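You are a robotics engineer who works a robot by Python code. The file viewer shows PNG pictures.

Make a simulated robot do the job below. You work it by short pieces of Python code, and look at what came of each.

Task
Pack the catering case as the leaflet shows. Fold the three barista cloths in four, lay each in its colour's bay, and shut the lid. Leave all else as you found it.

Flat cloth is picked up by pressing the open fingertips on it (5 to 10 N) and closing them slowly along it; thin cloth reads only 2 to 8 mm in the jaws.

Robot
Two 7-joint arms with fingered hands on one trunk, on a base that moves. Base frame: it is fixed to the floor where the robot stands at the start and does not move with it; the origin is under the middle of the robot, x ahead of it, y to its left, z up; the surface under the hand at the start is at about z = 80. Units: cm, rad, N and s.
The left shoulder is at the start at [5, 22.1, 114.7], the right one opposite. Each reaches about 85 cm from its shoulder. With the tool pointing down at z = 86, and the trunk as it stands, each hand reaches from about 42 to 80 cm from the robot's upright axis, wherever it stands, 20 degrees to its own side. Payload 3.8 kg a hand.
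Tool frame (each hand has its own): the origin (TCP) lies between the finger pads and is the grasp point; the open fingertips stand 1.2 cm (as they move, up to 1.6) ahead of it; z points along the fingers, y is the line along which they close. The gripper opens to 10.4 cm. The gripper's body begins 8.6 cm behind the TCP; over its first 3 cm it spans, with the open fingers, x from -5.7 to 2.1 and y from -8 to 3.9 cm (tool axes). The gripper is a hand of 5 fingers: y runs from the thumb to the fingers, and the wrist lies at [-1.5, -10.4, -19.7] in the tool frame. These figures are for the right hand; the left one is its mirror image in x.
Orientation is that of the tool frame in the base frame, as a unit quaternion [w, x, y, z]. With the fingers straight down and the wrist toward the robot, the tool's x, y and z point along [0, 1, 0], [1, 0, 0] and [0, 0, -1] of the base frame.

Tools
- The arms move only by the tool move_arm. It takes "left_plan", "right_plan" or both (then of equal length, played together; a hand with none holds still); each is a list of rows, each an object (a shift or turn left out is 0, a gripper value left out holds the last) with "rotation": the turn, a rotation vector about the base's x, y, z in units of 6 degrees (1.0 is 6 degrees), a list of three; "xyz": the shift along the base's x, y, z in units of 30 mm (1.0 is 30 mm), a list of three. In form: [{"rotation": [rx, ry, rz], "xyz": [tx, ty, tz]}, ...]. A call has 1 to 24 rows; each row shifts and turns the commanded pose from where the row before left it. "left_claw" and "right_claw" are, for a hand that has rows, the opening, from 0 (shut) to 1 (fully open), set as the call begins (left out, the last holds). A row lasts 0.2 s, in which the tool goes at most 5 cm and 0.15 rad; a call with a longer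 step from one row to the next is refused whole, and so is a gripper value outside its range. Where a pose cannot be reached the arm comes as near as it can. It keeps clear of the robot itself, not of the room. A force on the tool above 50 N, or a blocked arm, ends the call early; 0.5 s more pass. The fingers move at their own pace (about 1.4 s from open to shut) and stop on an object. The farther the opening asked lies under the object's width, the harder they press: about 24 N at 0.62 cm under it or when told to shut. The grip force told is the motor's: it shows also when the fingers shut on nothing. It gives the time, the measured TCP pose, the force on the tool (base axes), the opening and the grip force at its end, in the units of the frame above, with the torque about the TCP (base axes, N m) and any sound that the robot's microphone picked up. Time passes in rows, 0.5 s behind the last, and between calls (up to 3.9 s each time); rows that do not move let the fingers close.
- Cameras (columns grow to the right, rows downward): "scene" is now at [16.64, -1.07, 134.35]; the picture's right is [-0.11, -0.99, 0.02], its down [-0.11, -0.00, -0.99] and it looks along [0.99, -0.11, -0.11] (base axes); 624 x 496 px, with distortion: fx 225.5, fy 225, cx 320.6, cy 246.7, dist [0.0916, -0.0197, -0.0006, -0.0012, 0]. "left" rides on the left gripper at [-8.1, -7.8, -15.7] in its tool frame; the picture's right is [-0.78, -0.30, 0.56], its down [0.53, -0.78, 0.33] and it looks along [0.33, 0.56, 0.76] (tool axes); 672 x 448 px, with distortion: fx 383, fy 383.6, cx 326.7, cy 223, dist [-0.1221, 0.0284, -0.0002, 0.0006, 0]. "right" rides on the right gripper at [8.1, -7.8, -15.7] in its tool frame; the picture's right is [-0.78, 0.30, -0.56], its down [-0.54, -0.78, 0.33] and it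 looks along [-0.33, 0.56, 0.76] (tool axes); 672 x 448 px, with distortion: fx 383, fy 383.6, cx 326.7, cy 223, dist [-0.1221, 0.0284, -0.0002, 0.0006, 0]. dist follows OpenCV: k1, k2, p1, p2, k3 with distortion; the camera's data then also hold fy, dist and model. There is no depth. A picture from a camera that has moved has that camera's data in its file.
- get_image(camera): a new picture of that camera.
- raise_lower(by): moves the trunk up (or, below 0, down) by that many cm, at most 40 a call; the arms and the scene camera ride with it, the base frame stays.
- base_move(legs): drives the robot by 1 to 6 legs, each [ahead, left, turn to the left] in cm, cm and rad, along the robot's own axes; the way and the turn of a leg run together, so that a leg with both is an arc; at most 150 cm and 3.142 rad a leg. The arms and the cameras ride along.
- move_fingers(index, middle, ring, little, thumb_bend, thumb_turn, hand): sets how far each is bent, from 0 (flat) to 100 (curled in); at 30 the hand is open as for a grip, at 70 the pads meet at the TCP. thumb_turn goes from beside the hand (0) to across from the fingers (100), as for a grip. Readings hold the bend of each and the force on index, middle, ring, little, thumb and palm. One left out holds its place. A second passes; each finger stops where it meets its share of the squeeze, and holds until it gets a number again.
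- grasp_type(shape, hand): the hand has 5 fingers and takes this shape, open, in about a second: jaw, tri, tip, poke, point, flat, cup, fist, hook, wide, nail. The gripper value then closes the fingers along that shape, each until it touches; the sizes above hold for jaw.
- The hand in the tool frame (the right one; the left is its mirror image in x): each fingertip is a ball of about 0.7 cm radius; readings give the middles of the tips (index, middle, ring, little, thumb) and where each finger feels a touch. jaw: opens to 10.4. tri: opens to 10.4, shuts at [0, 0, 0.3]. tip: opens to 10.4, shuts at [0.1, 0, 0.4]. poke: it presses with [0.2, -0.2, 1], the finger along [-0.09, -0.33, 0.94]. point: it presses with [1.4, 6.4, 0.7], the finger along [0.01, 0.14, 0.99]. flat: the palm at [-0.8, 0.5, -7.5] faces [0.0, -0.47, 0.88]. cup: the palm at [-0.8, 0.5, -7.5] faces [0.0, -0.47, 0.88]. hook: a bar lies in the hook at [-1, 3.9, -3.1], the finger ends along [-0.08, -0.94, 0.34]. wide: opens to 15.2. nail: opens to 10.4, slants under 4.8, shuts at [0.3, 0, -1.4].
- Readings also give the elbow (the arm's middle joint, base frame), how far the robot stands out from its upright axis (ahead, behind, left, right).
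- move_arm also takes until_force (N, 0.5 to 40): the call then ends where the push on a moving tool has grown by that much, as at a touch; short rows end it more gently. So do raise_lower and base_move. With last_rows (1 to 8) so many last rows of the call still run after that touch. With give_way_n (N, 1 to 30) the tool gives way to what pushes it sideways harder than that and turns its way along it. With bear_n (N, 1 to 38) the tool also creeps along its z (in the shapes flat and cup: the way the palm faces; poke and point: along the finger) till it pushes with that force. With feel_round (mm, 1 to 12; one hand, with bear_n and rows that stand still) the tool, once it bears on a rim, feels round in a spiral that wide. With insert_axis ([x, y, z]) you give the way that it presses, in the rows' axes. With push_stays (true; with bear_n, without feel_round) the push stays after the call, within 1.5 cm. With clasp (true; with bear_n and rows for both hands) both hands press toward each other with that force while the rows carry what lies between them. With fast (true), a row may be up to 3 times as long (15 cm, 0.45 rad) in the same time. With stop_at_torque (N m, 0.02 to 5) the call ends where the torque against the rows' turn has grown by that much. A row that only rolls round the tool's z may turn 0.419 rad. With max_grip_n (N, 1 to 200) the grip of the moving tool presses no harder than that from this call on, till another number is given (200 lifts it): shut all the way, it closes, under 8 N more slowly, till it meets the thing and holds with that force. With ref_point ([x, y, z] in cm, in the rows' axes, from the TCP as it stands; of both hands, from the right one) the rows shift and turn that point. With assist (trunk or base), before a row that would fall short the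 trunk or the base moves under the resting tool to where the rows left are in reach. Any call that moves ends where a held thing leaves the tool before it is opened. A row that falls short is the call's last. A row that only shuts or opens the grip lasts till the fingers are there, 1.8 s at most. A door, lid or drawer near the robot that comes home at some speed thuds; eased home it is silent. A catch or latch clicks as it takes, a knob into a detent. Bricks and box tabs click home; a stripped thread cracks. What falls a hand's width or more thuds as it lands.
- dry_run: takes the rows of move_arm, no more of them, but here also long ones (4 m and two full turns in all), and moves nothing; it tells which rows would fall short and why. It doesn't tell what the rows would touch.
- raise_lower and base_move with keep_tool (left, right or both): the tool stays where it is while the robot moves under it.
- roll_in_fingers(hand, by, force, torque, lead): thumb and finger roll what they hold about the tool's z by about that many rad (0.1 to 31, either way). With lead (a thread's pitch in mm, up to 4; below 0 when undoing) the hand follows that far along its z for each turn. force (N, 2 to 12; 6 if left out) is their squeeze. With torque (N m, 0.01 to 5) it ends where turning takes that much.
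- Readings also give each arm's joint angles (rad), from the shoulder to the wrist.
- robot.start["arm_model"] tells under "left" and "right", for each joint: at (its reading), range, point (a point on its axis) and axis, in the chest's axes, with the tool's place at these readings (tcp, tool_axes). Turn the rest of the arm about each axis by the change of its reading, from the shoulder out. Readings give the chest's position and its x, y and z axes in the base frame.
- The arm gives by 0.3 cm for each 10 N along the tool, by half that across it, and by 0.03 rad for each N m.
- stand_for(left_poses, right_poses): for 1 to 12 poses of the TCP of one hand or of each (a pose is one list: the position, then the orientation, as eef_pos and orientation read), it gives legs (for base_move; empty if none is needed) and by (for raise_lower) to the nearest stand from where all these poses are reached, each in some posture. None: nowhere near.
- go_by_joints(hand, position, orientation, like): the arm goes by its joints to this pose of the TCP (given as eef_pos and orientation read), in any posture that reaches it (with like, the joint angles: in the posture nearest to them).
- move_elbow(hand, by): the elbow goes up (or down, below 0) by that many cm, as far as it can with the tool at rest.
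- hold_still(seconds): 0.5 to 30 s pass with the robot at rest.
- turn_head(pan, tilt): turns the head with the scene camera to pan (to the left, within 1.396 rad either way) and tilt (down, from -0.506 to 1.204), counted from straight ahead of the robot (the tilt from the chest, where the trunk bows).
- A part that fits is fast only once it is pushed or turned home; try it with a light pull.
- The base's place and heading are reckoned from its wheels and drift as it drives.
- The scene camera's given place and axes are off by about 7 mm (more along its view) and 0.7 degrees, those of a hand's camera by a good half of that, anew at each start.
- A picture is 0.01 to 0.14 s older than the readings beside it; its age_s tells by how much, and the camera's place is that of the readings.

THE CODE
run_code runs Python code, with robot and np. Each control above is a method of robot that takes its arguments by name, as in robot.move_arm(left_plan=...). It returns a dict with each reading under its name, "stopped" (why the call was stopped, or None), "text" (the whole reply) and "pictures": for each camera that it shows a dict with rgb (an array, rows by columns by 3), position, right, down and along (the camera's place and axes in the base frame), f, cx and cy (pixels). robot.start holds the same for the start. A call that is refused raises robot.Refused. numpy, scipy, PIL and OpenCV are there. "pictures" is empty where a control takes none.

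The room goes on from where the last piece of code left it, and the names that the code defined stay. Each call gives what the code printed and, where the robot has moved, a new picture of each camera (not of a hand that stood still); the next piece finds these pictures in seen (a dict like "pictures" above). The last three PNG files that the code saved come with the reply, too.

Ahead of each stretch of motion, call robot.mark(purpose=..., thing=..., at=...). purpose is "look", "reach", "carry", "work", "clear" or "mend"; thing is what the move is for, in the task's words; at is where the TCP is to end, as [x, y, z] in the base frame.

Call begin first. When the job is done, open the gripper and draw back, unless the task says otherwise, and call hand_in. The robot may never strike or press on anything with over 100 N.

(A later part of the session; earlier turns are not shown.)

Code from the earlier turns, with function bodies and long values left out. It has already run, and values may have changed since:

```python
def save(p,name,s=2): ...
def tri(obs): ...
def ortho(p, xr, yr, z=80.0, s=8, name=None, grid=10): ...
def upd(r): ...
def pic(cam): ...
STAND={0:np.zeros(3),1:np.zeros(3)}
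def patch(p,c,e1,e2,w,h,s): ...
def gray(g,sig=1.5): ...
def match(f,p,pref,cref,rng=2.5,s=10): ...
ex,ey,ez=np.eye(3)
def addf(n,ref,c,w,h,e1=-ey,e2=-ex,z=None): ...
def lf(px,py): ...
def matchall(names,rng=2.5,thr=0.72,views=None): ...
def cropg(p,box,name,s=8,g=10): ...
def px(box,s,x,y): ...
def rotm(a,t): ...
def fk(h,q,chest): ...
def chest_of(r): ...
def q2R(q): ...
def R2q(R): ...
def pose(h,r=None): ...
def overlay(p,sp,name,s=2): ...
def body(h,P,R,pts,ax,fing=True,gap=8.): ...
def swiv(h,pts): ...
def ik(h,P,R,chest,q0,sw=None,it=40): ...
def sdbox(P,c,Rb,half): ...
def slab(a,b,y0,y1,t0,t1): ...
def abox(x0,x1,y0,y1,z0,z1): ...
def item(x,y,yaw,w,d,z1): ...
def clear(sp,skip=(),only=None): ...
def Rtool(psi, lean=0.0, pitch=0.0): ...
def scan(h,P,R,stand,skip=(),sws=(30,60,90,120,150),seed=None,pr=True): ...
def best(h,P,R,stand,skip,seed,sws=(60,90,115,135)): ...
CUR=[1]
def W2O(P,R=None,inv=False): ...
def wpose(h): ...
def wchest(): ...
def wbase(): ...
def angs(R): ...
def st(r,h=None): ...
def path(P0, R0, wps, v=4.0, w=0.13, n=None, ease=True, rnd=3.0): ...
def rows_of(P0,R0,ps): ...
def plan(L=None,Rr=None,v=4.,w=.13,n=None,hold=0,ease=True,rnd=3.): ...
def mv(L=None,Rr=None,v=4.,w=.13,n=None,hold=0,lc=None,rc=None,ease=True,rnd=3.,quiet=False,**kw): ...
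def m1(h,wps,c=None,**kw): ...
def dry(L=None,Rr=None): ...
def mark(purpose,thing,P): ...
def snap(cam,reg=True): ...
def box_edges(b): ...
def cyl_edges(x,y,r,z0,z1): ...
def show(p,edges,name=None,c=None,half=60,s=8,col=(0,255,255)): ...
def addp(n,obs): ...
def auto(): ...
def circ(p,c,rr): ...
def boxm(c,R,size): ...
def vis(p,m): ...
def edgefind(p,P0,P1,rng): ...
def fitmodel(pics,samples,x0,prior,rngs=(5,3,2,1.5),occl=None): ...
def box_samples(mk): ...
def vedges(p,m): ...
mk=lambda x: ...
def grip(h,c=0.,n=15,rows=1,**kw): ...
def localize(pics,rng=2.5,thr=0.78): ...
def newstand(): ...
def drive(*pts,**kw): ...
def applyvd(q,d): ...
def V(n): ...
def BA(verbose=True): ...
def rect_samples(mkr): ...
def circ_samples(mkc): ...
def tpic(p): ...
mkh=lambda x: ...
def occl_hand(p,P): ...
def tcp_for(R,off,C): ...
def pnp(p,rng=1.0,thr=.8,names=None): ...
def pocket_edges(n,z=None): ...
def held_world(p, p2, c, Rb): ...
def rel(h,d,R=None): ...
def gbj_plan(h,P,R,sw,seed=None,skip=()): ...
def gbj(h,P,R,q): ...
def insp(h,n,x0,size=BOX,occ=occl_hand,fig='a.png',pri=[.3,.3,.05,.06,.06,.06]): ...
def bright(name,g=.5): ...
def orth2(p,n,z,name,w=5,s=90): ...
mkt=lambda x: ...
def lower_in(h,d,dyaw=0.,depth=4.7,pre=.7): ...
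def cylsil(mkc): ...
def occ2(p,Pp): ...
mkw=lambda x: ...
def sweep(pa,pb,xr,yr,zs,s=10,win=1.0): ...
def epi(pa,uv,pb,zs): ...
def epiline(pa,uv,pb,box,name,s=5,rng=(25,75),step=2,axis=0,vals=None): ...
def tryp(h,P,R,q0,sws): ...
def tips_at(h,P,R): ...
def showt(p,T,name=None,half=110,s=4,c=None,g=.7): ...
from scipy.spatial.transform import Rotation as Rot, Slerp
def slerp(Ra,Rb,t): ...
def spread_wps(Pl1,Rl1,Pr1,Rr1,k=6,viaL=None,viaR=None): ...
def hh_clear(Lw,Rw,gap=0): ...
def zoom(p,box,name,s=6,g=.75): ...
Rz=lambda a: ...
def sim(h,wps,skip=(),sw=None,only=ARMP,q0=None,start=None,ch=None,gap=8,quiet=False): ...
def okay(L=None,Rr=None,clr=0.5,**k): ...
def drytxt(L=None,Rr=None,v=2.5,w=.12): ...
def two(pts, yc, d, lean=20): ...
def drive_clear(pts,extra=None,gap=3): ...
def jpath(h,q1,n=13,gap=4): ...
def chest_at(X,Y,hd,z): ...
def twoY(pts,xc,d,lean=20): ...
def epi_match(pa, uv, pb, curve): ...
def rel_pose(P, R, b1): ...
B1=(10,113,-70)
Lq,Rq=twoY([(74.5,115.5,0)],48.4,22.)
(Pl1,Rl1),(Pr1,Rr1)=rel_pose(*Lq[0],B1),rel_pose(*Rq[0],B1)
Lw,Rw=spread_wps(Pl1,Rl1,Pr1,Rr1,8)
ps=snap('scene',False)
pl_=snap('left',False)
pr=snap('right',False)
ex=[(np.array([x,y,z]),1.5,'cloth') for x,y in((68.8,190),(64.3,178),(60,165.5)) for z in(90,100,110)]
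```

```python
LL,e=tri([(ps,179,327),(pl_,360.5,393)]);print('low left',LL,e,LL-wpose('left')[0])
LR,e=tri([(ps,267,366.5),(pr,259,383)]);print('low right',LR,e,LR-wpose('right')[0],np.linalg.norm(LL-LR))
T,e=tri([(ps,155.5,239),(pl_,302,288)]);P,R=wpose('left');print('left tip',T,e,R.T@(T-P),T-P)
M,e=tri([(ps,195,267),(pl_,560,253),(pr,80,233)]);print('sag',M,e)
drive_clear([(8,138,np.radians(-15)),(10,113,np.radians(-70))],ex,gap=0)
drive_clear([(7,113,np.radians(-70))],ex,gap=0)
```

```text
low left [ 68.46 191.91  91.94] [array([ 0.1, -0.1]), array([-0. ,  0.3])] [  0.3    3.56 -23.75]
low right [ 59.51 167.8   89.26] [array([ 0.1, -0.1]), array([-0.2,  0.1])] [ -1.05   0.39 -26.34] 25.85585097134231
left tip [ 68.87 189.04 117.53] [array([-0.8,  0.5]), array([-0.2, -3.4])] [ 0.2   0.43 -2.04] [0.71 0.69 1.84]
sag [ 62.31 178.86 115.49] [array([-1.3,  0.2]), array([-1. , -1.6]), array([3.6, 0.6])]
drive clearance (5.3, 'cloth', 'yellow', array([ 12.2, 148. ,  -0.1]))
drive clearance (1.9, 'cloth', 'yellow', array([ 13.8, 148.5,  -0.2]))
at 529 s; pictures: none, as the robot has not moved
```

```python
def arcs(pts,n=6):
    out=[];a=np.array(wbase())
    for b in pts:
        b=np.array(b,float);d=b[2]-a[2];c=b[:2]-a[:2]
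        for t in np.linspace(0,1,n+1)[1:]:
            if abs(d)<1e-3: p=a[:2]+c*t
            else: p=a[:2]+Rot.from_euler('z',(t-1)*d/2).as_matrix()[:2,:2]@c*np.sin(t*d/2)/np.sin(d/2)
            out.append((p[0],p[1],a[2]+d*t))
        a=b
    return out
pts=[(8,138,np.radians(-8)),(10,113,np.radians(-70))]
print(np.round(arcs(pts,3),1))
cl=drive_clear(arcs(pts),ex,gap=0)
Lq,Rq=twoY([(74.5,115.5,0)],48.4,23.7)
Lw=[rel_pose(Lq[0][0]-[0,0,1.3],Lq[0][1],B1)];Rw=[rel_pose(Rq[0][0]+[0,0,.4],Rq[0][1],B1)]
if cl>3 and okay(Lw,Rw,gap=0):
    mark('work','spread the green cloth',Rw[0][0])
    mv(Lw,Rw,v=.6)
    mark('carry','green cloth to the bare lane of the table',Rq[0][0])
    upd(robot.turn_head(pan=0.42,tilt=0.72))
    drive(*pts)
```

```text
[[ 13.  149.2  -0. ]
 [ 10.6 143.5  -0.1]
 [  8.  138.   -0.1]
 [ 11.7 130.1  -0.5]
 [ 12.4 121.4  -0.9]
 [ 10.  113.   -1.2]]
drive clearance (6.1, 'cloth', 'yellow', array([ 14.2, 152.6,  -0. ]))
Traceback (most recent call last):
  File "code183", line 14, in <module>
    Lq,Rq=twoY([(74.5,115.5,0)],48.4,23.7)
          ~~~~^^^^^^^^^^^^^^^^^^^^^^^^^^^^
  File "code169", line 6, in twoY
    return ([(np.array([xc+d/2,y,z]),Rtool(-90,-lean,p)) for y,z,p in pts],[(np.array([xc-d/2,y,z]),Rtool(-90,lean,p)) for y,z,p in pts])
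                                     ~~~~~^^^^^^^^^^^^^
  File "code19", line 20, in Rtool
    return R@rotm(ey,np.radians(lean))@rotm(ex,-np.radians(pitch))
                                       ~~~~^^^^^^^^^^^^^^^^^^^^^^^
  File "code17", line 4, in rotm
    a=a/np.linalg.norm(a);K=np.array([[0,-a[2],a[1]],[a[2],0,-a[0]],[-a[1],a[0],0]]);return np.eye(3)+np.sin(t)*K+(1-np.cos(t))*K@K
        ~~~~~~~~~~~~~~^^^
ValueError: setting an array element with a sequence. The requested array has an inhomogeneous shape after 2 dimensions. The detected shape was (9, 3) + inhomogeneous part.
at 529 s; pictures: none, as the robot has not moved
```

```python
clothsp=ex;ex=np.array([1.,0,0]);print(ey,ez)
Lq,Rq=twoY([(74.5,115.5,0)],48.4,23.7)
Lw=[rel_pose(Lq[0][0]-[0,0,1.3],Lq[0][1],B1)];Rw=[rel_pose(Rq[0][0]+[0,0,.4],Rq[0][1],B1)]
if cl>3 and okay(Lw,Rw,gap=0):
    mark('work','spread the green cloth',Rw[0][0])
    mv(Lw,Rw,v=.6)
    mark('carry','green cloth to the bare lane of the table',Rq[0][0])
    upd(robot.turn_head(pan=0.42,tilt=0.72))
    drive(*pts)
```

```text
[0. 1. 0.] [0. 0. 1.]
sim left worst (12.3, 'hand', 'yellow', array([ 68.4, 189. , 114.2])) err 0.0 margin 0.68 min|q6| 1.04 q [ 2.01  1.24 -1.89  1.47  2.11 -1.04 -0.13] sw 93
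sim right worst (21.2, 'hand', 'yellow', array([ 60.3, 166.8, 115.9])) err 0.0 margin 0.1 min|q6| 1.91 q [ 1.34  0.09 -1.11  1.81  0.61 -1.91  1.76] sw 63
t 530.9 stopped: None | base [ 15.04 154.98   0.  ] chest [ 13.6 155.1 125.8]
  left [ 68.25 189.15 114.3 ] [-20.4  19.8  -0.1] F [-0.1 -0.9 -0.6] gap 0.0 grip 19.6 ff [0.0, 0.0, 0.0, 0.0, 0.0, 0.0] 
     q [ 2.01  1.24 -1.88  1.47  2.11 -1.05 -0.13] sw 92 clr (12.3, 'hand', 'yellow')
  right [ 60.5  166.98 115.71] [-20.3 -20.    0.1] F [-0.1  0.4 -0.1] gap 0.0 grip 19.6 ff [0.1, 0.1, 0.0, 0.0, 0.0, 0.1] 
     q [ 1.47  0.14 -1.22  1.81  0.75 -1.83  1.87] sw 72 clr (21.0, 'hand', 'yellow')
  > left joints allow a turn about the tool's z of: [1.222, -2.618]
  > right joints allow a turn about the tool's z of: [1.396, -4.363]
  > stops so far: 1
t 537.3 stopped: None | base [ 10.53 114.03  -1.24] chest [  9.9 115.8 125.9]
  left [ 60.16  75.51 114.19] [-90.7  19.9  -0.1] F [0.4 0.3 0.5] gap 0.0 grip 19.7 ff [0.0, 0.1, 0.1, 0.1, 0.1, 0.0] 
     q [ 2.01  1.25 -1.88  1.47  2.11 -1.05 -0.13] sw 92 clr (23.5, 'hand', 'leaflet')
  right [ 36.57  75.62 115.84] [-90.9 -19.9   0.1] F [ 0.5 -0.2 -0.1] gap 0.0 grip 19.6 ff [0.1, 0.0, 0.0, 0.0, 0.0, 0.1] 
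     q [ 1.47  0.13 -1.22  1.8   0.75 -1.83  1.87] sw 72 clr (38.4, 'hand', 'table')
  > stops so far: 1
at 538 s; pictures: scene, right, left
```

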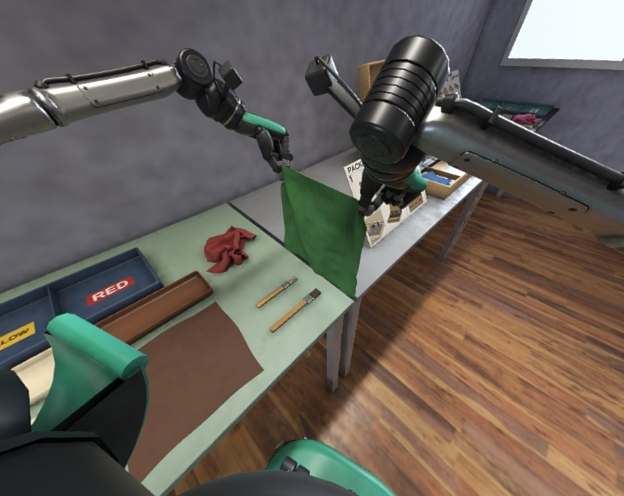

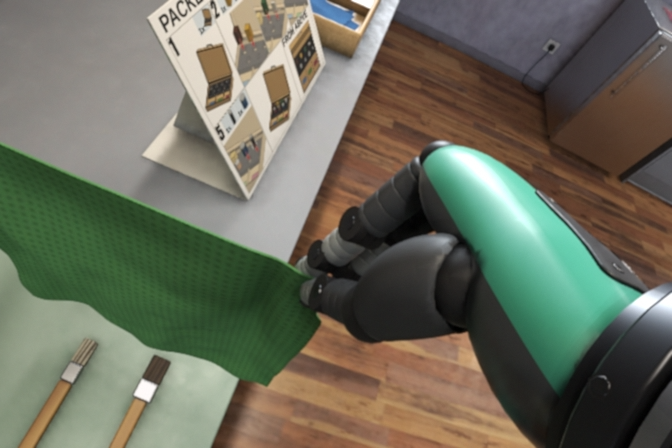

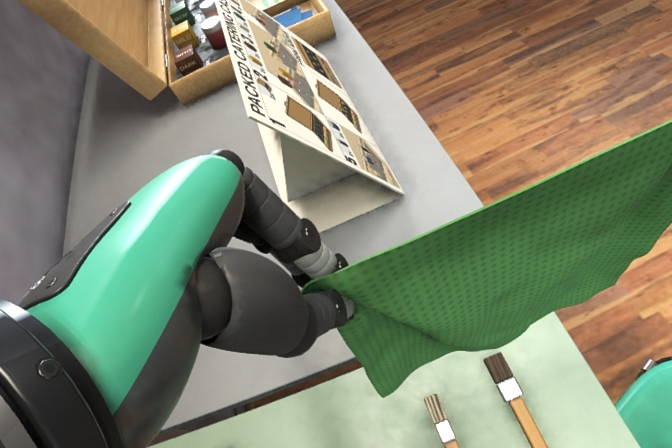

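```python
ps=snap('scene');pl_=snap('left');pr=snap('right')
print(STAND[CUR[0]])
localize([ps,pl_,pr],3.)
ps=V(ps['name']);pl_=V(pl_['name']);pr=V(pr['name'])
print(wbase(),wpose('left')[0],wpose('right')[0])
ortho(pl_,(30,80),(40,100),79.9,12,'o1.png',5);ortho(pr,(30,80),(40,100),79.9,12,'o2.png',5);ortho(ps,(30,80),(40,100),79.9,12,'o3.png',5)
```

```text
[ 1.11  2.74 -0.01]
loc [0.888, 1.793, 0.02] [('S219', 5), ('L220', 11), ('R221', 7)] med 0.16 max 2.5
(np.float64(10.300706759831689), np.float64(113.08455879639293), np.float64(-1.2085987348759284)) [ 59.96  74.58 114.19] [ 36.36  74.68 115.84]
at 543 s; pictures: o1.png, o2.png, o3.png
```

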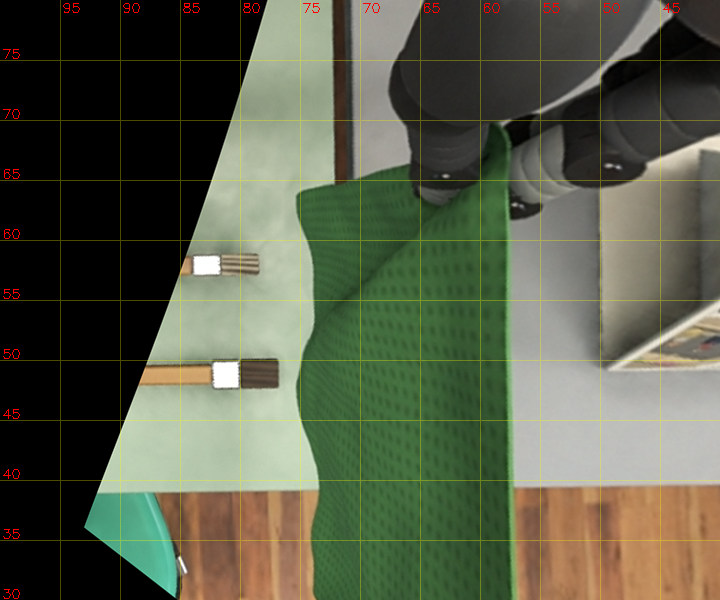

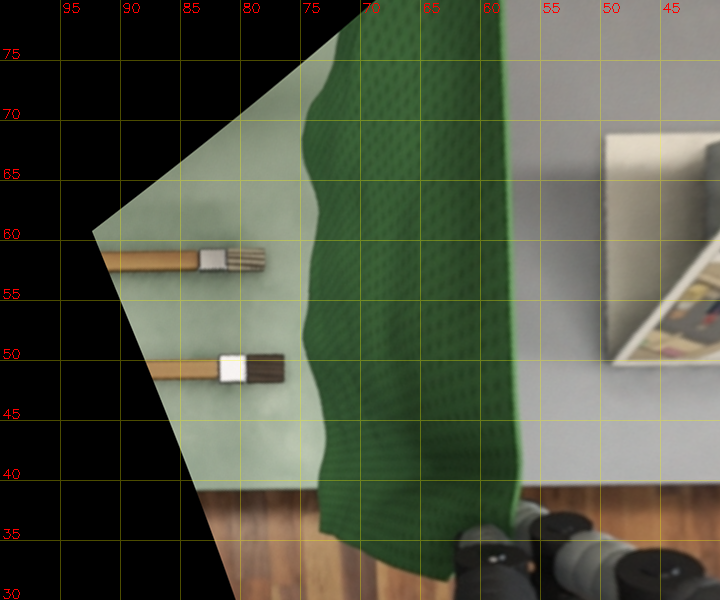

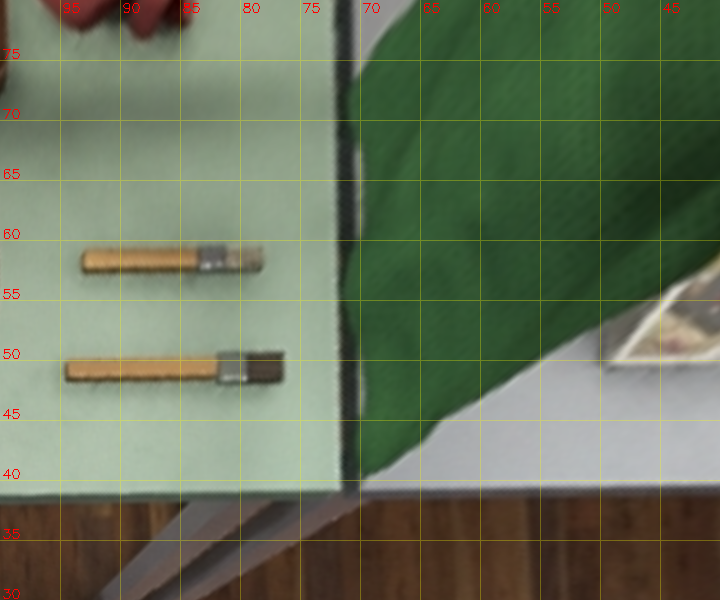

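```python
ps=snap('scene',False);pl_=snap('left',False);pr=snap('right',False)
zoom(ps,(270,155,390,310),'z1.png',s=7)
zoom(pl_,(290,260,672,410),'z2.png',s=3);zoom(pr,(0,220,340,400),'z3.png',s=3)
```

```text
at 547 s; pictures: z1.png, z2.png, z3.png
```

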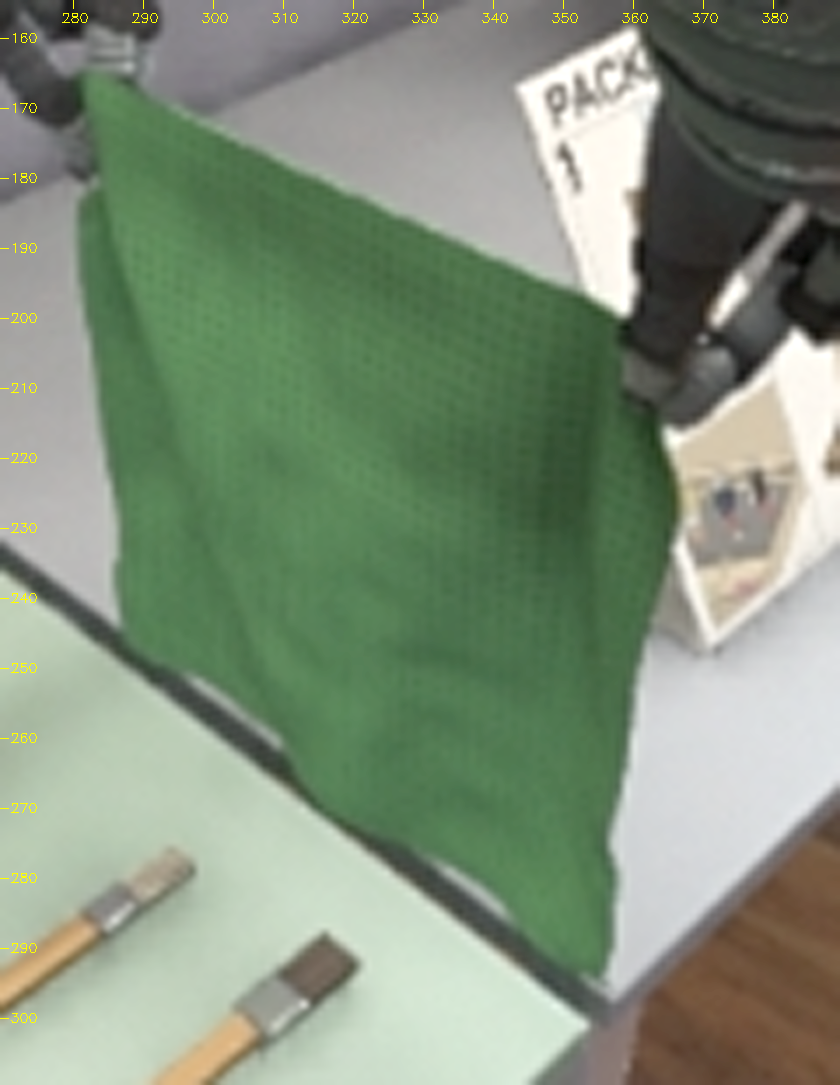

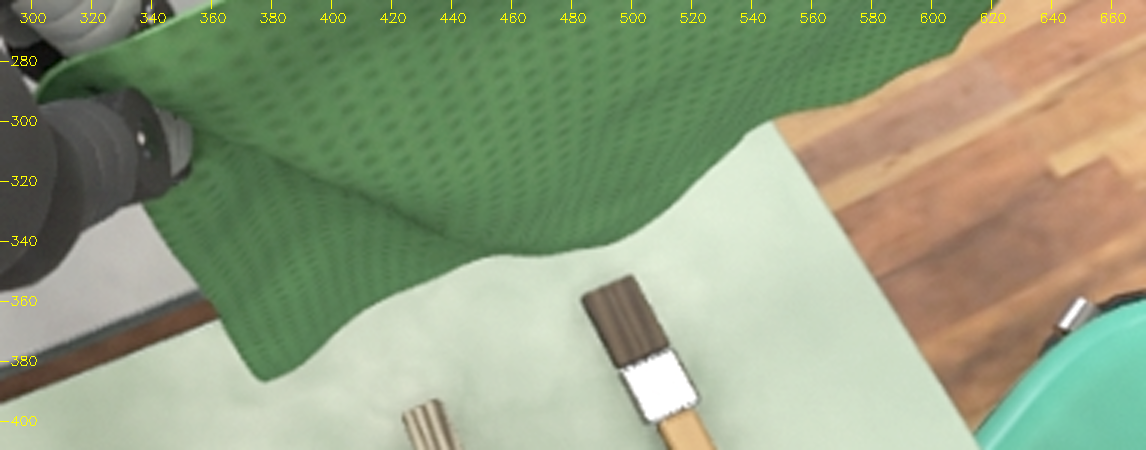

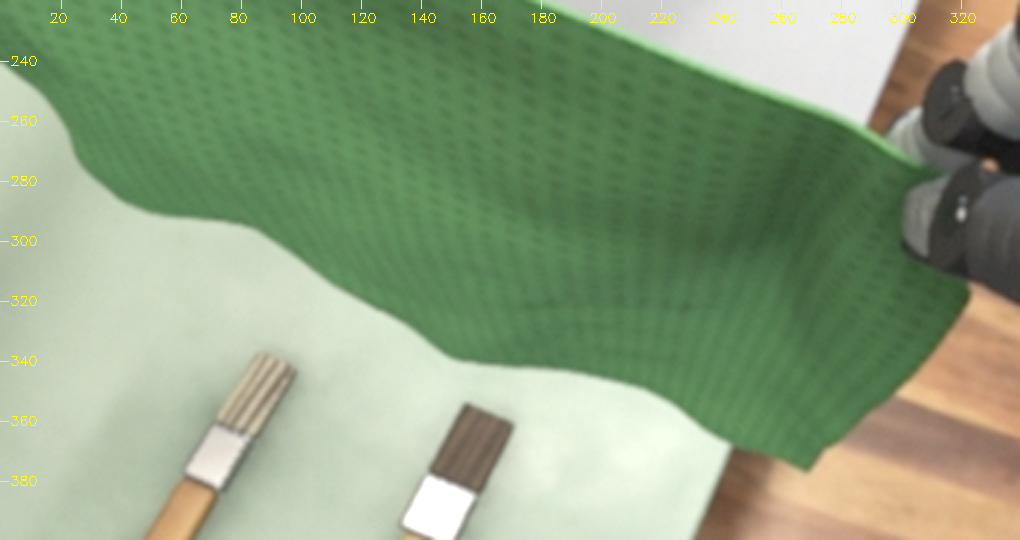

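```python
LL,e=tri([(ps,287.5,246.5),(pl_,377,386.5)]);print('low left',LL,e,LL-wpose('left')[0])
LR,e=tri([(ps,355.5,295),(pr,269,377)]);print('low right',LR,e,LR-wpose('right')[0],np.linalg.norm(LL-LR))
print(epi_match(pl_,(490,342),pr,[(20,260),(30,278),(50,291),(80,294),(120,320),(150,339)]))
print(epi_match(pl_,(545,301),pr,[(120,320),(150,339),(190,343),(220,351),(245,368)]))
def foldY(pts,xc,d,dz,lean=20):
    # pts: (Y,z,k) k: share of the left hand's height offset
    return ([(np.array([xc+d/2,y,z-dz*k]),Rtool(-90,-lean,0)) for y,z,k in pts],[(np.array([xc-d/2,y,z]),Rtool(-90,lean,0)) for y,z,k in pts])
ch=wchest();ch2=(ch[0]-[0,0,7],ch[1])
Lw,Rw=foldY([(75,108.8,1),(74.5,106,1),(71,103.8,1),(59,93,.6),(63.5,92,.5),(68.5,88.7,.3),(72.5,82,0)],48.15,23.6,1.3)
for h,w in(('left',Lw),('right',Rw)):
    P,R=wpose(h);sim(h,w,start=(P-[0,0,7],R),ch=ch2,gap=0,only=('upper','elbow','fore','wrist','cam','hand'))
```

```text
low left [62.72 76.79 90.06] [array([-0.1,  0. ]), array([ 0.1, -0.5])] [  2.76   2.21 -24.13]
low right [36.43 75.15 89.37] [array([ 0.4, -0.1]), array([-0.9,  0.4])] [  0.07   0.46 -26.47] 26.350126597605644
(array([49.9, 76.4, 88.2]), np.float64(5.5), array([150., 339.]))
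(array([39.6, 73.4, 80.3]), np.float64(0.0), array([242., 366.]))
sim left worst (4.1, 'hand', 'table', array([60. , 72.5, 82. ])) err 0.02 margin 0.47 min|q6| 0.6 q [ 1.42  1.06 -1.86  1.23  2.36 -0.6  -0.56] sw 108
sim right worst (6.3, 'hand', 'table', array([36.3, 72.5, 82. ])) err 0.03 margin 0.2 min|q6| 1.29 q [ 1.07  0.21 -1.56  1.62  0.32 -1.37  1.99] sw 69
at 547 s; pictures: none, as the robot has not moved
```

```python
mark('work','fold the green cloth in half',[35.1,58,93.3])
st(upd(robot.raise_lower(by=-6.5)))
Lw,Rw=foldY([(73.5,108.0,1),(73.0,105.8,1),(69.5,103.6,1),(58,93.3,1)],46.95,23.7,2.2)
if okay(Lw,Rw,gap=0):
    mv(Lw[:1],Rw[:1],v=.6,hold=3,quiet=True)
    mv(Lw[1:],Rw[1:],v=1.2,rnd=1.5)
```

```text
t 548.0 stopped: None | base [ 10.31 113.07  -1.21] chest [ 10.1 113.3 119.5]
  left [ 59.86  74.45 107.74] [-90.7  19.8   0. ] F [ 0.  -0.2 -0.3] gap 0.0 grip 20.2 ff [0.0, 0.0, 0.0, 0.0, 0.0, 0.1] 
     q [ 1.23  1.24 -0.82  1.54  1.78 -1.27 -0.01] sw 71 clr (19.9, 'hand', 'leaflet')
  right [ 36.38  74.57 109.36] [-90.7 -20.1   0. ] F [-1.2 -0.1 -0.8] gap 0.0 grip 19.8 ff [0.0, 0.0, 0.0, 0.1, 0.0, 0.0] 
     q [ 1.28  0.02 -1.02  1.85  0.48 -2.01  1.69] sw 54 clr (32.1, 'hand', 'table')
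  > stops so far: 1
sim left worst (2.7, 'hand', 'leaflet', array([58.8, 58. , 91.1])) err 0.01 margin 0.63 min|q6| 1.06 q [ 1.29  0.57 -0.96  0.67  1.62 -1.06 -0.38] sw 62
sim right worst (16.8, 'hand', 'table', array([35.1, 58. , 93.3])) err 0.0 margin 0.04 min|q6| 1.38 q [ 1.12  0.22 -1.09  1.47  0.4  -1.38  1.49] sw 55
t 556.2 stopped: None | base [ 10.3  113.08  -1.21] chest [ 10.2 113.3 119.3]
  left [58.71 57.81 91.18] [-90.2  20.1   0.1] F [-0.3  0.2  0.4] gap 0.0 grip 20.1 ff [0.0, 0.1, 0.0, 0.1, 0.1, 0.0] 
     q [ 1.28  0.57 -0.92  0.68  1.59 -1.08 -0.37] sw 61 clr (2.6, 'hand', 'leaflet')
  right [34.96 57.92 93.36] [-90.2 -19.9   0.1] F [ 0.6 -0.5 -0.6] gap 0.0 grip 20.0 ff [0.0, 0.0, 0.1, 0.0, 0.0, 0.0] 
     q [ 1.28  0.28 -1.29  1.47  0.55 -1.32  1.62] sw 68 clr (17.0, 'hand', 'table')
  > left joints allow a turn about the tool's z of: [0.175, -1.571]
  > right joints allow a turn about the tool's z of: [1.222, -1.047]
  > stops so far: 1
at 556 s; pictures: scene, right, left
```

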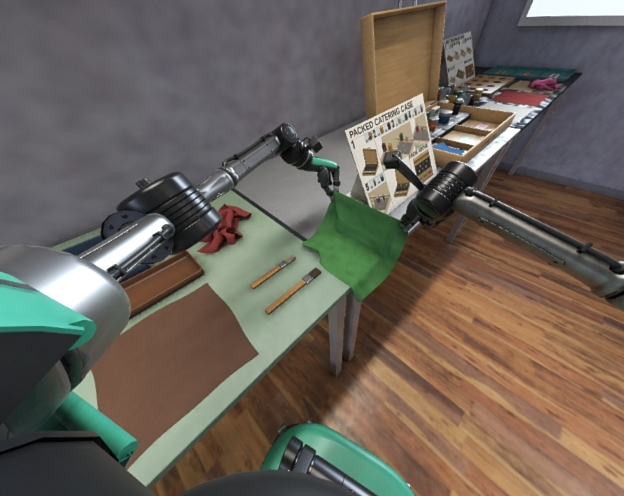

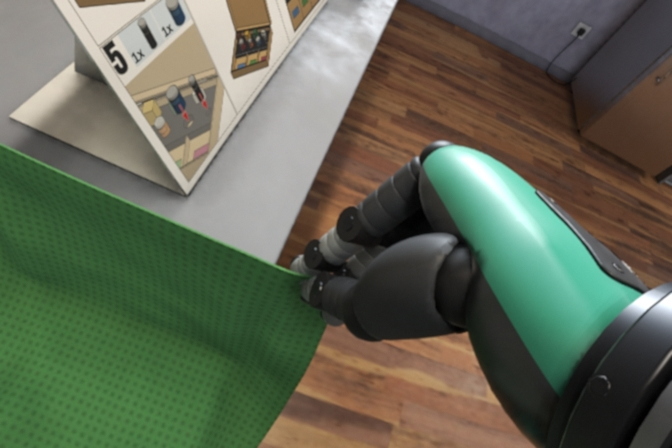

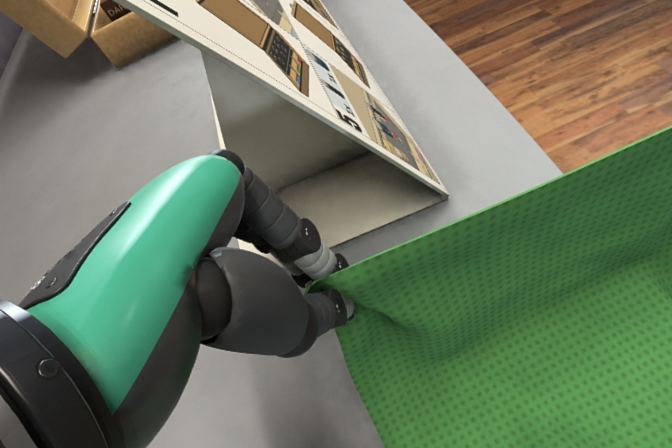

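```python
ps=snap('scene',False);pl_=snap('left',False);pr=snap('right',False)
zoom(ps,(290,180,420,315),'z1.png',s=8)
ortho(ps,(28,70),(50,85),80.1,22,'o3.png',5)
ortho(pl_,(28,70),(50,85),80.1,22,'o1.png',5)
```

```text
at 556 s; pictures: z1.png, o3.png, o1.png
```

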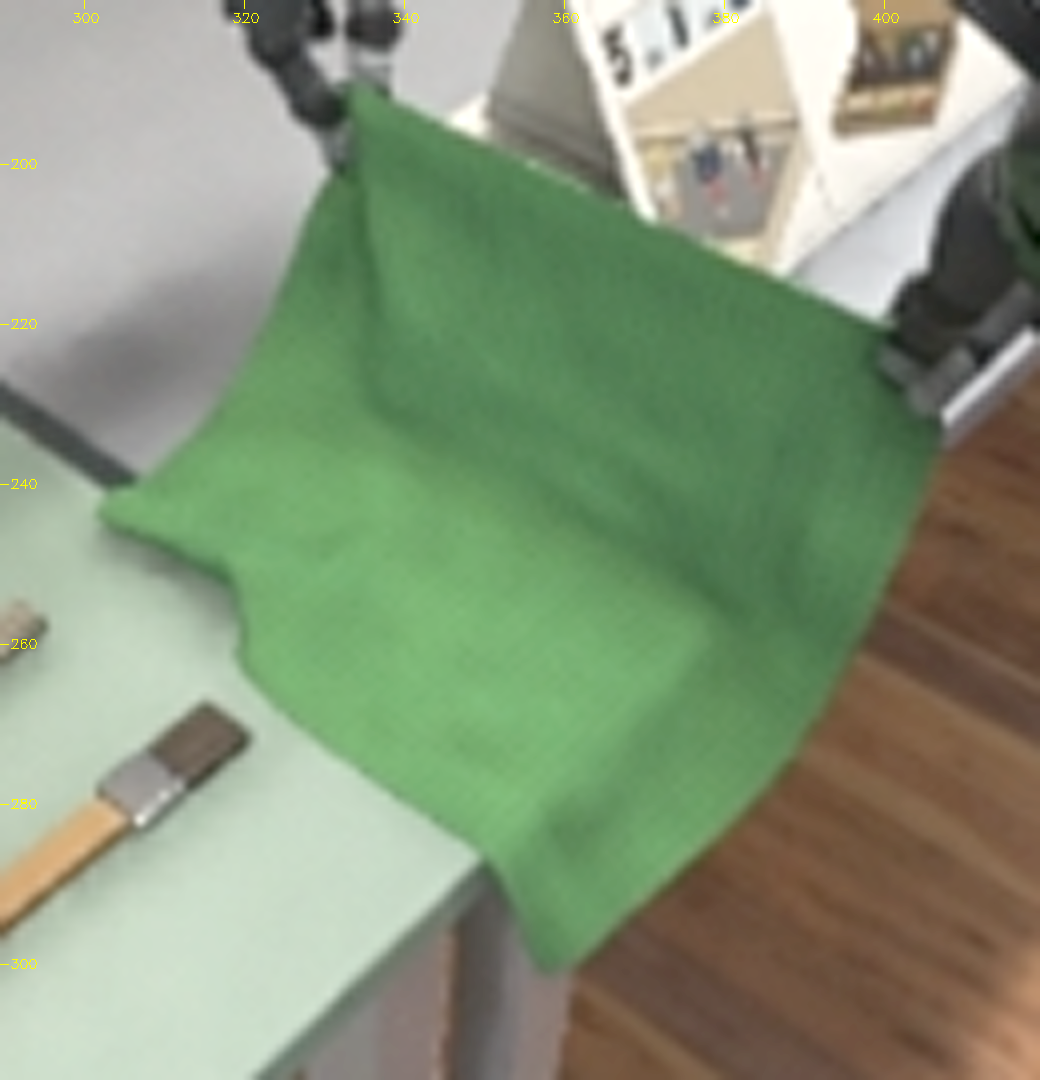

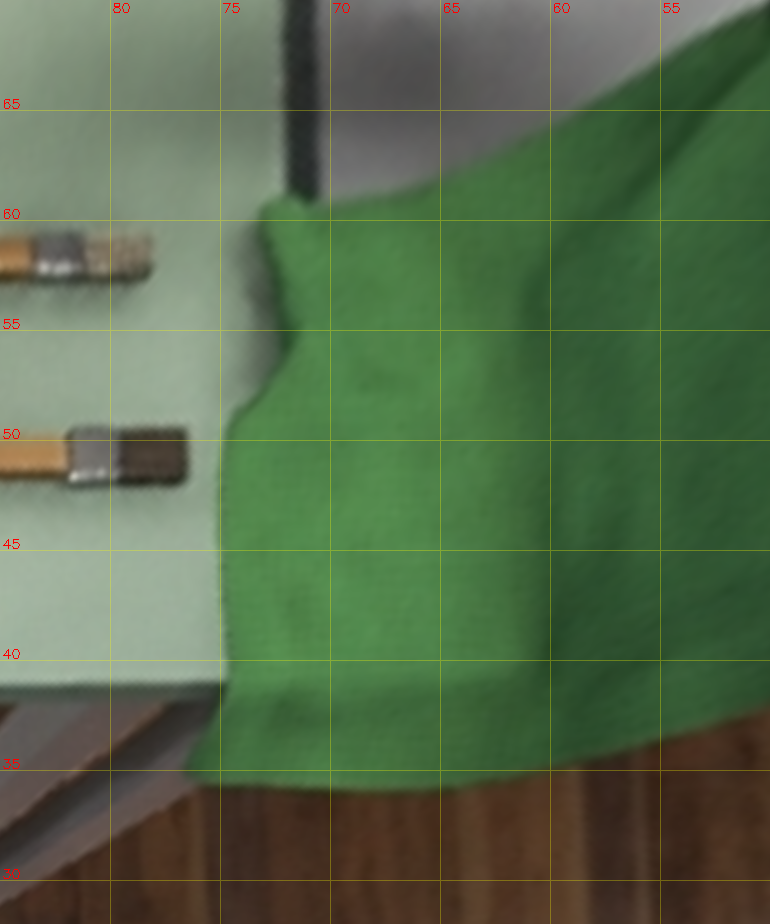

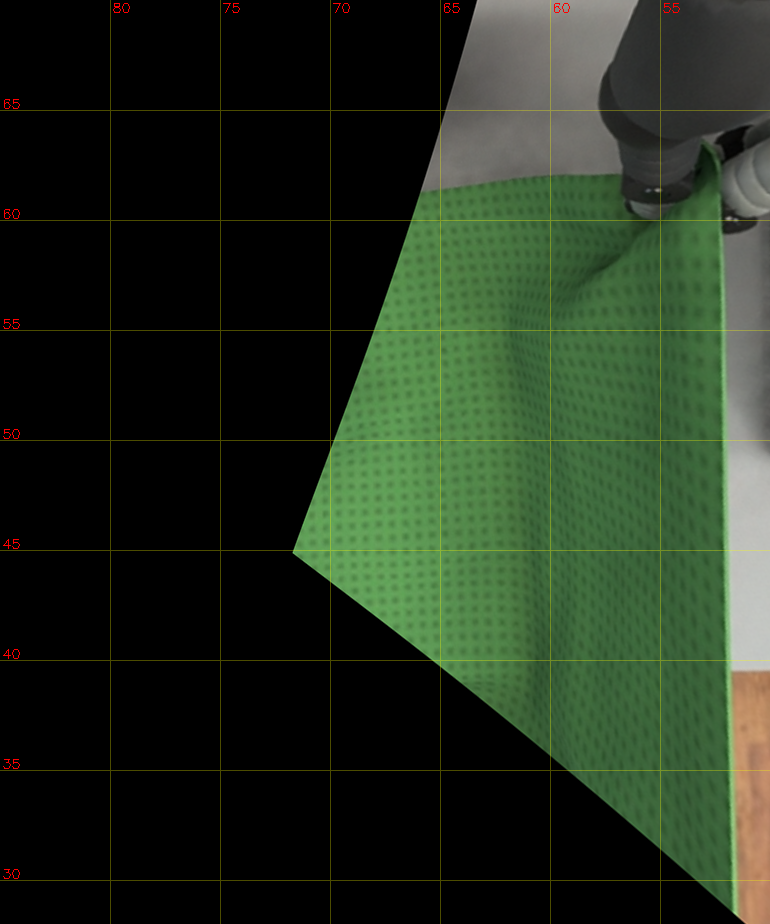

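```python
Lw,Rw=foldY([(63,92.3,.9),(67,89.8,.7)],46.95,23.7,2.2)
Lw=[(Lw[0][0]-[0,.2,0],Lw[0][1]),(Lw[1][0]-[0,.8,0],Lw[1][1])]
if okay(Lw,Rw,gap=0):
    mark('work','fold the green cloth in half',Rw[-1][0])
    mv(Lw,Rw,v=1.4,rnd=1.5)
ps=snap('scene',False);pl_=snap('left',False);pr=snap('right',False)
zoom(ps,(280,180,410,315),'z1.png',s=8)
ortho(pl_,(28,70),(50,85),80.1,22,'o1.png',5)
```

```text
sim left worst (4.2, 'hand', 'leaflet', array([58.7, 59.6, 90.9])) err 0.0 margin 0.79 min|q6| 0.98 q [ 1.01  0.9  -0.89  1.19  1.64 -0.98 -0.22] sw 71
sim right worst (13.6, 'hand', 'table', array([35.1, 67. , 89.8])) err 0.0 margin 0.56 min|q6| 1.36 q [ 1.18  0.29 -1.38  1.71  0.42 -1.45  1.82] sw 67
t 558.8 stopped: None | base [ 10.3  113.08  -1.21] chest [ 10.2 113.3 119.3]
  left [58.81 66.36 88.32] [-90.2  20.1   0.1] F [-0.3  0.2 -0.3] gap 0.0 grip 19.7 ff [0.0, 0.1, 0.0, 0.0, 0.1, 0.0] 
     q [ 1.03  0.92 -0.93  1.2   1.67 -0.96 -0.22] sw 72 clr (10.4, 'hand', 'table')
  right [35.15 66.95 89.52] [-89.7 -19.9  -0.1] F [-0.7 -0.5 -0.7] gap 0.0 grip 19.8 ff [0.0, 0.0, 0.0, 0.0, 0.0, 0.0] 
     q [ 1.18  0.29 -1.38  1.7   0.42 -1.44  1.81] sw 67 clr (13.5, 'hand', 'table')
  > left joints allow a turn about the tool's z of: [0.698, -2.269]
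  > right joints allow a turn about the tool's z of: [1.92, -1.222]
  > stops so far: 1
at 559 s; pictures: scene, right, left, z1.png, o1.png
```

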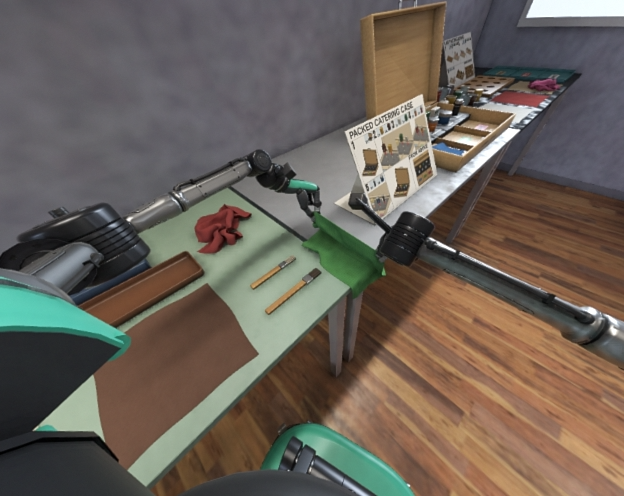

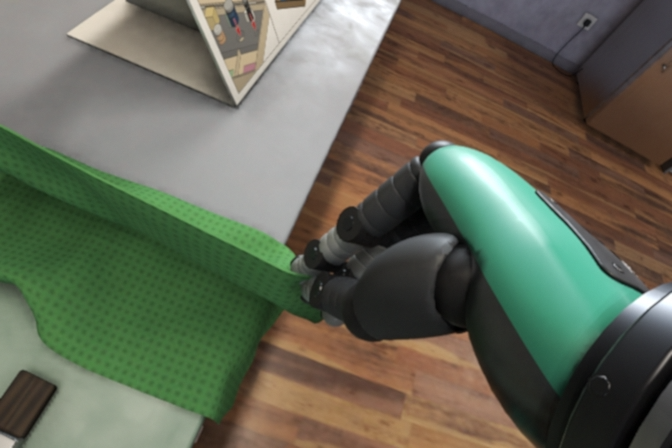

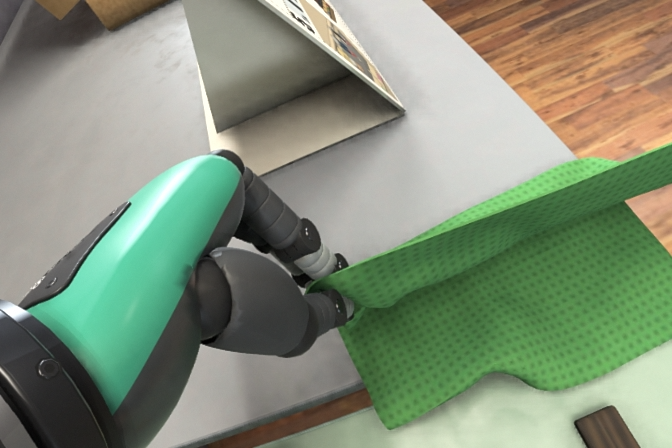

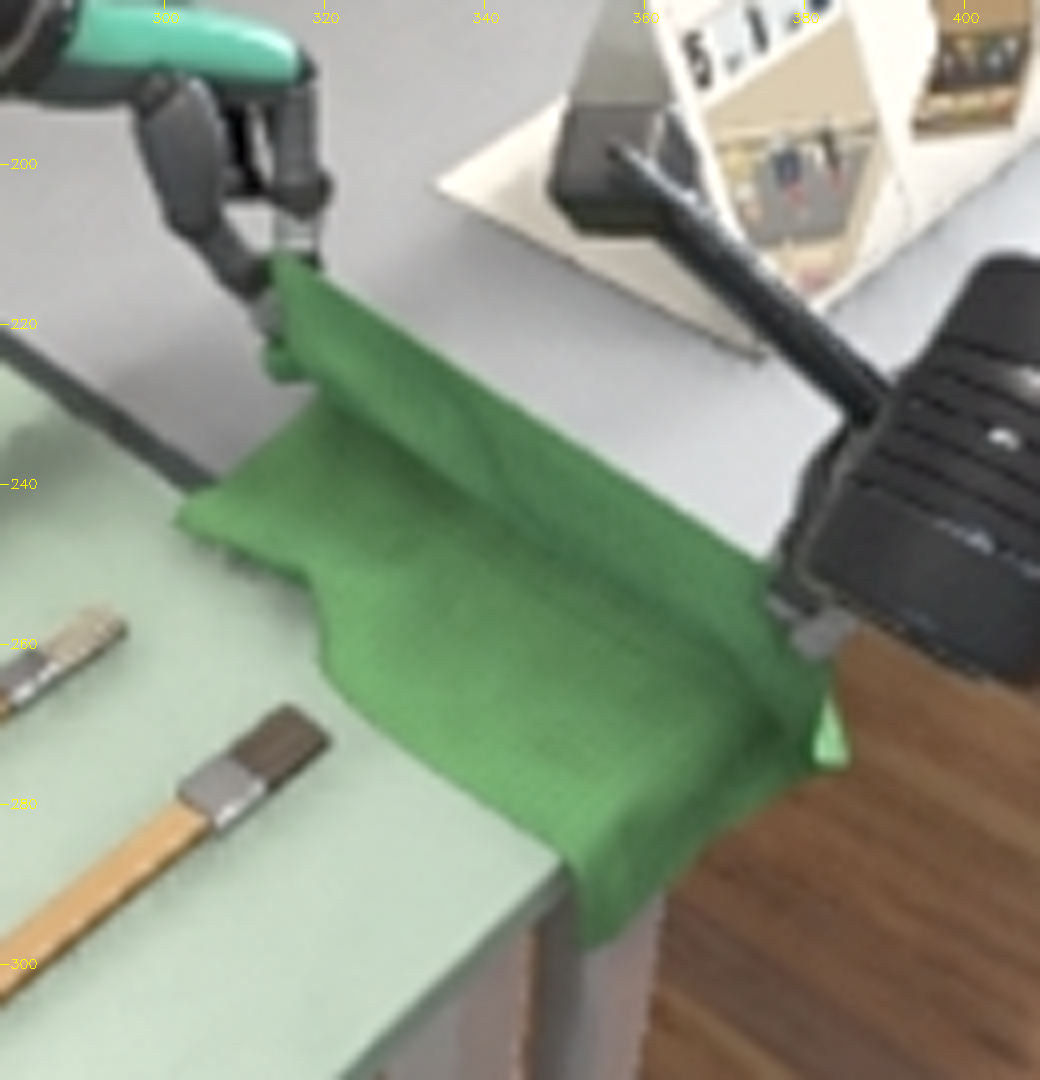

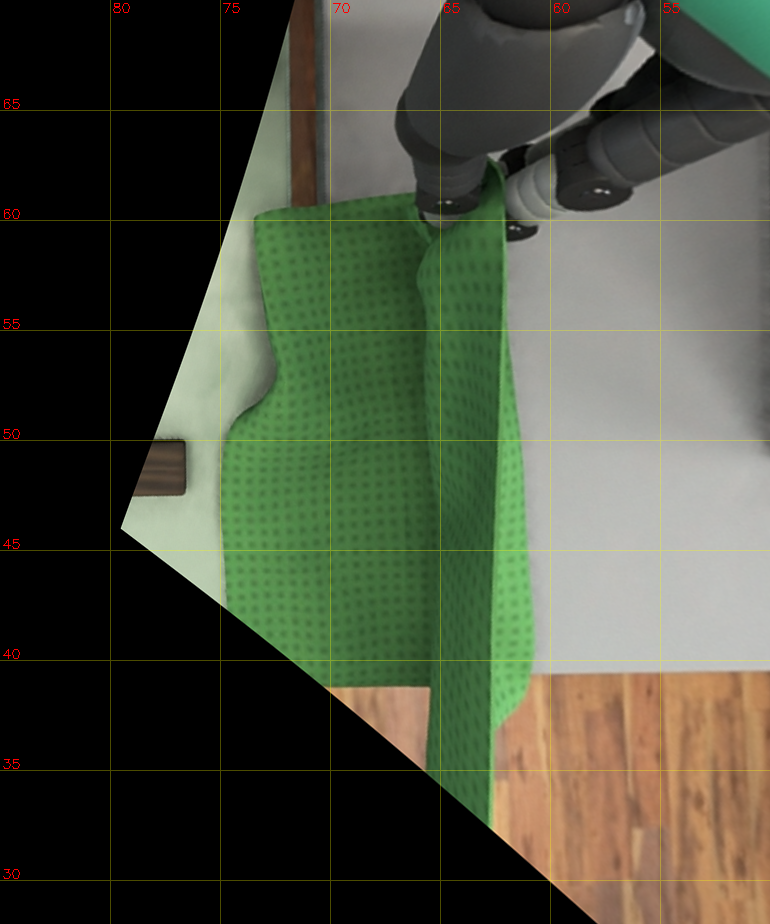

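```python
RL,RR=Rtool(-90,-20),Rtool(-90,20)
Lw=[(np.array([58.8,70.2,84.6]),RL),(np.array([58.8,71.6,82.1]),RL)];Rw=[(np.array([35.15,71.3,85.2]),RR),(np.array([35.15,72.9,82.0]),RR)]
if okay(Lw,Rw,gap=0):
    mark('work','fold the green cloth in half',Rw[-1][0])
    mv(Lw,Rw,v=1.0,rnd=1.5)
ps=snap('scene',False);pl_=snap('left',False);pr=snap('right',False)
ortho(pl_,(28,70),(50,85),80.3,22,'o1.png',5);ortho(pr,(28,70),(50,85),80.3,22,'o2.png',5);ortho(ps,(28,70),(50,85),80.3,22,'o3.png',5)
```

```text
sim left worst (4.2, 'hand', 'table', array([58.8, 71.6, 82.1])) err 0.03 margin 1.07 min|q6| 0.82 q [ 0.83  1.03 -0.92  1.32  1.74 -0.82 -0.3 ] sw 80
sim right worst (7.1, 'hand', 'table', array([35.2, 72.9, 82. ])) err 0.0 margin 0.55 min|q6| 1.43 q [ 1.04  0.25 -1.51  1.72  0.25 -1.43  1.97] sw 64
t 561.5 stopped: None | base [ 10.3  113.08  -1.21] chest [ 10.2 113.3 119.3]
  left [58.69 71.42 82.05] [-89.7  20.1   0. ] F [0.2 0.5 1. ] gap 0.0 grip 20.1 ff [0.0, 0.0, 0.1, 0.0, 0.0, 0.0] 
     q [ 0.83  1.03 -0.91  1.32  1.73 -0.82 -0.29] sw 79 clr (4.2, 'hand', 'table')
  right [35.3  72.9  82.45] [-89.7 -19.9  -0.1] F [-0.2 -0.   0.1] gap 0.0 grip 20.6 ff [0.1, 0.1, 0.0, 0.0, 0.0, 0.1] 
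     q [ 1.05  0.25 -1.51  1.72  0.26 -1.43  1.97] sw 65 clr (7.2, 'hand', 'table')
  > left joints allow a turn about the tool's z of: [0.873, -2.443]
  > right joints allow a turn about the tool's z of: [1.745, -6.283]
  > stops so far: 1
at 562 s; pictures: scene, right, left, o1.png, o2.png, o3.png
```

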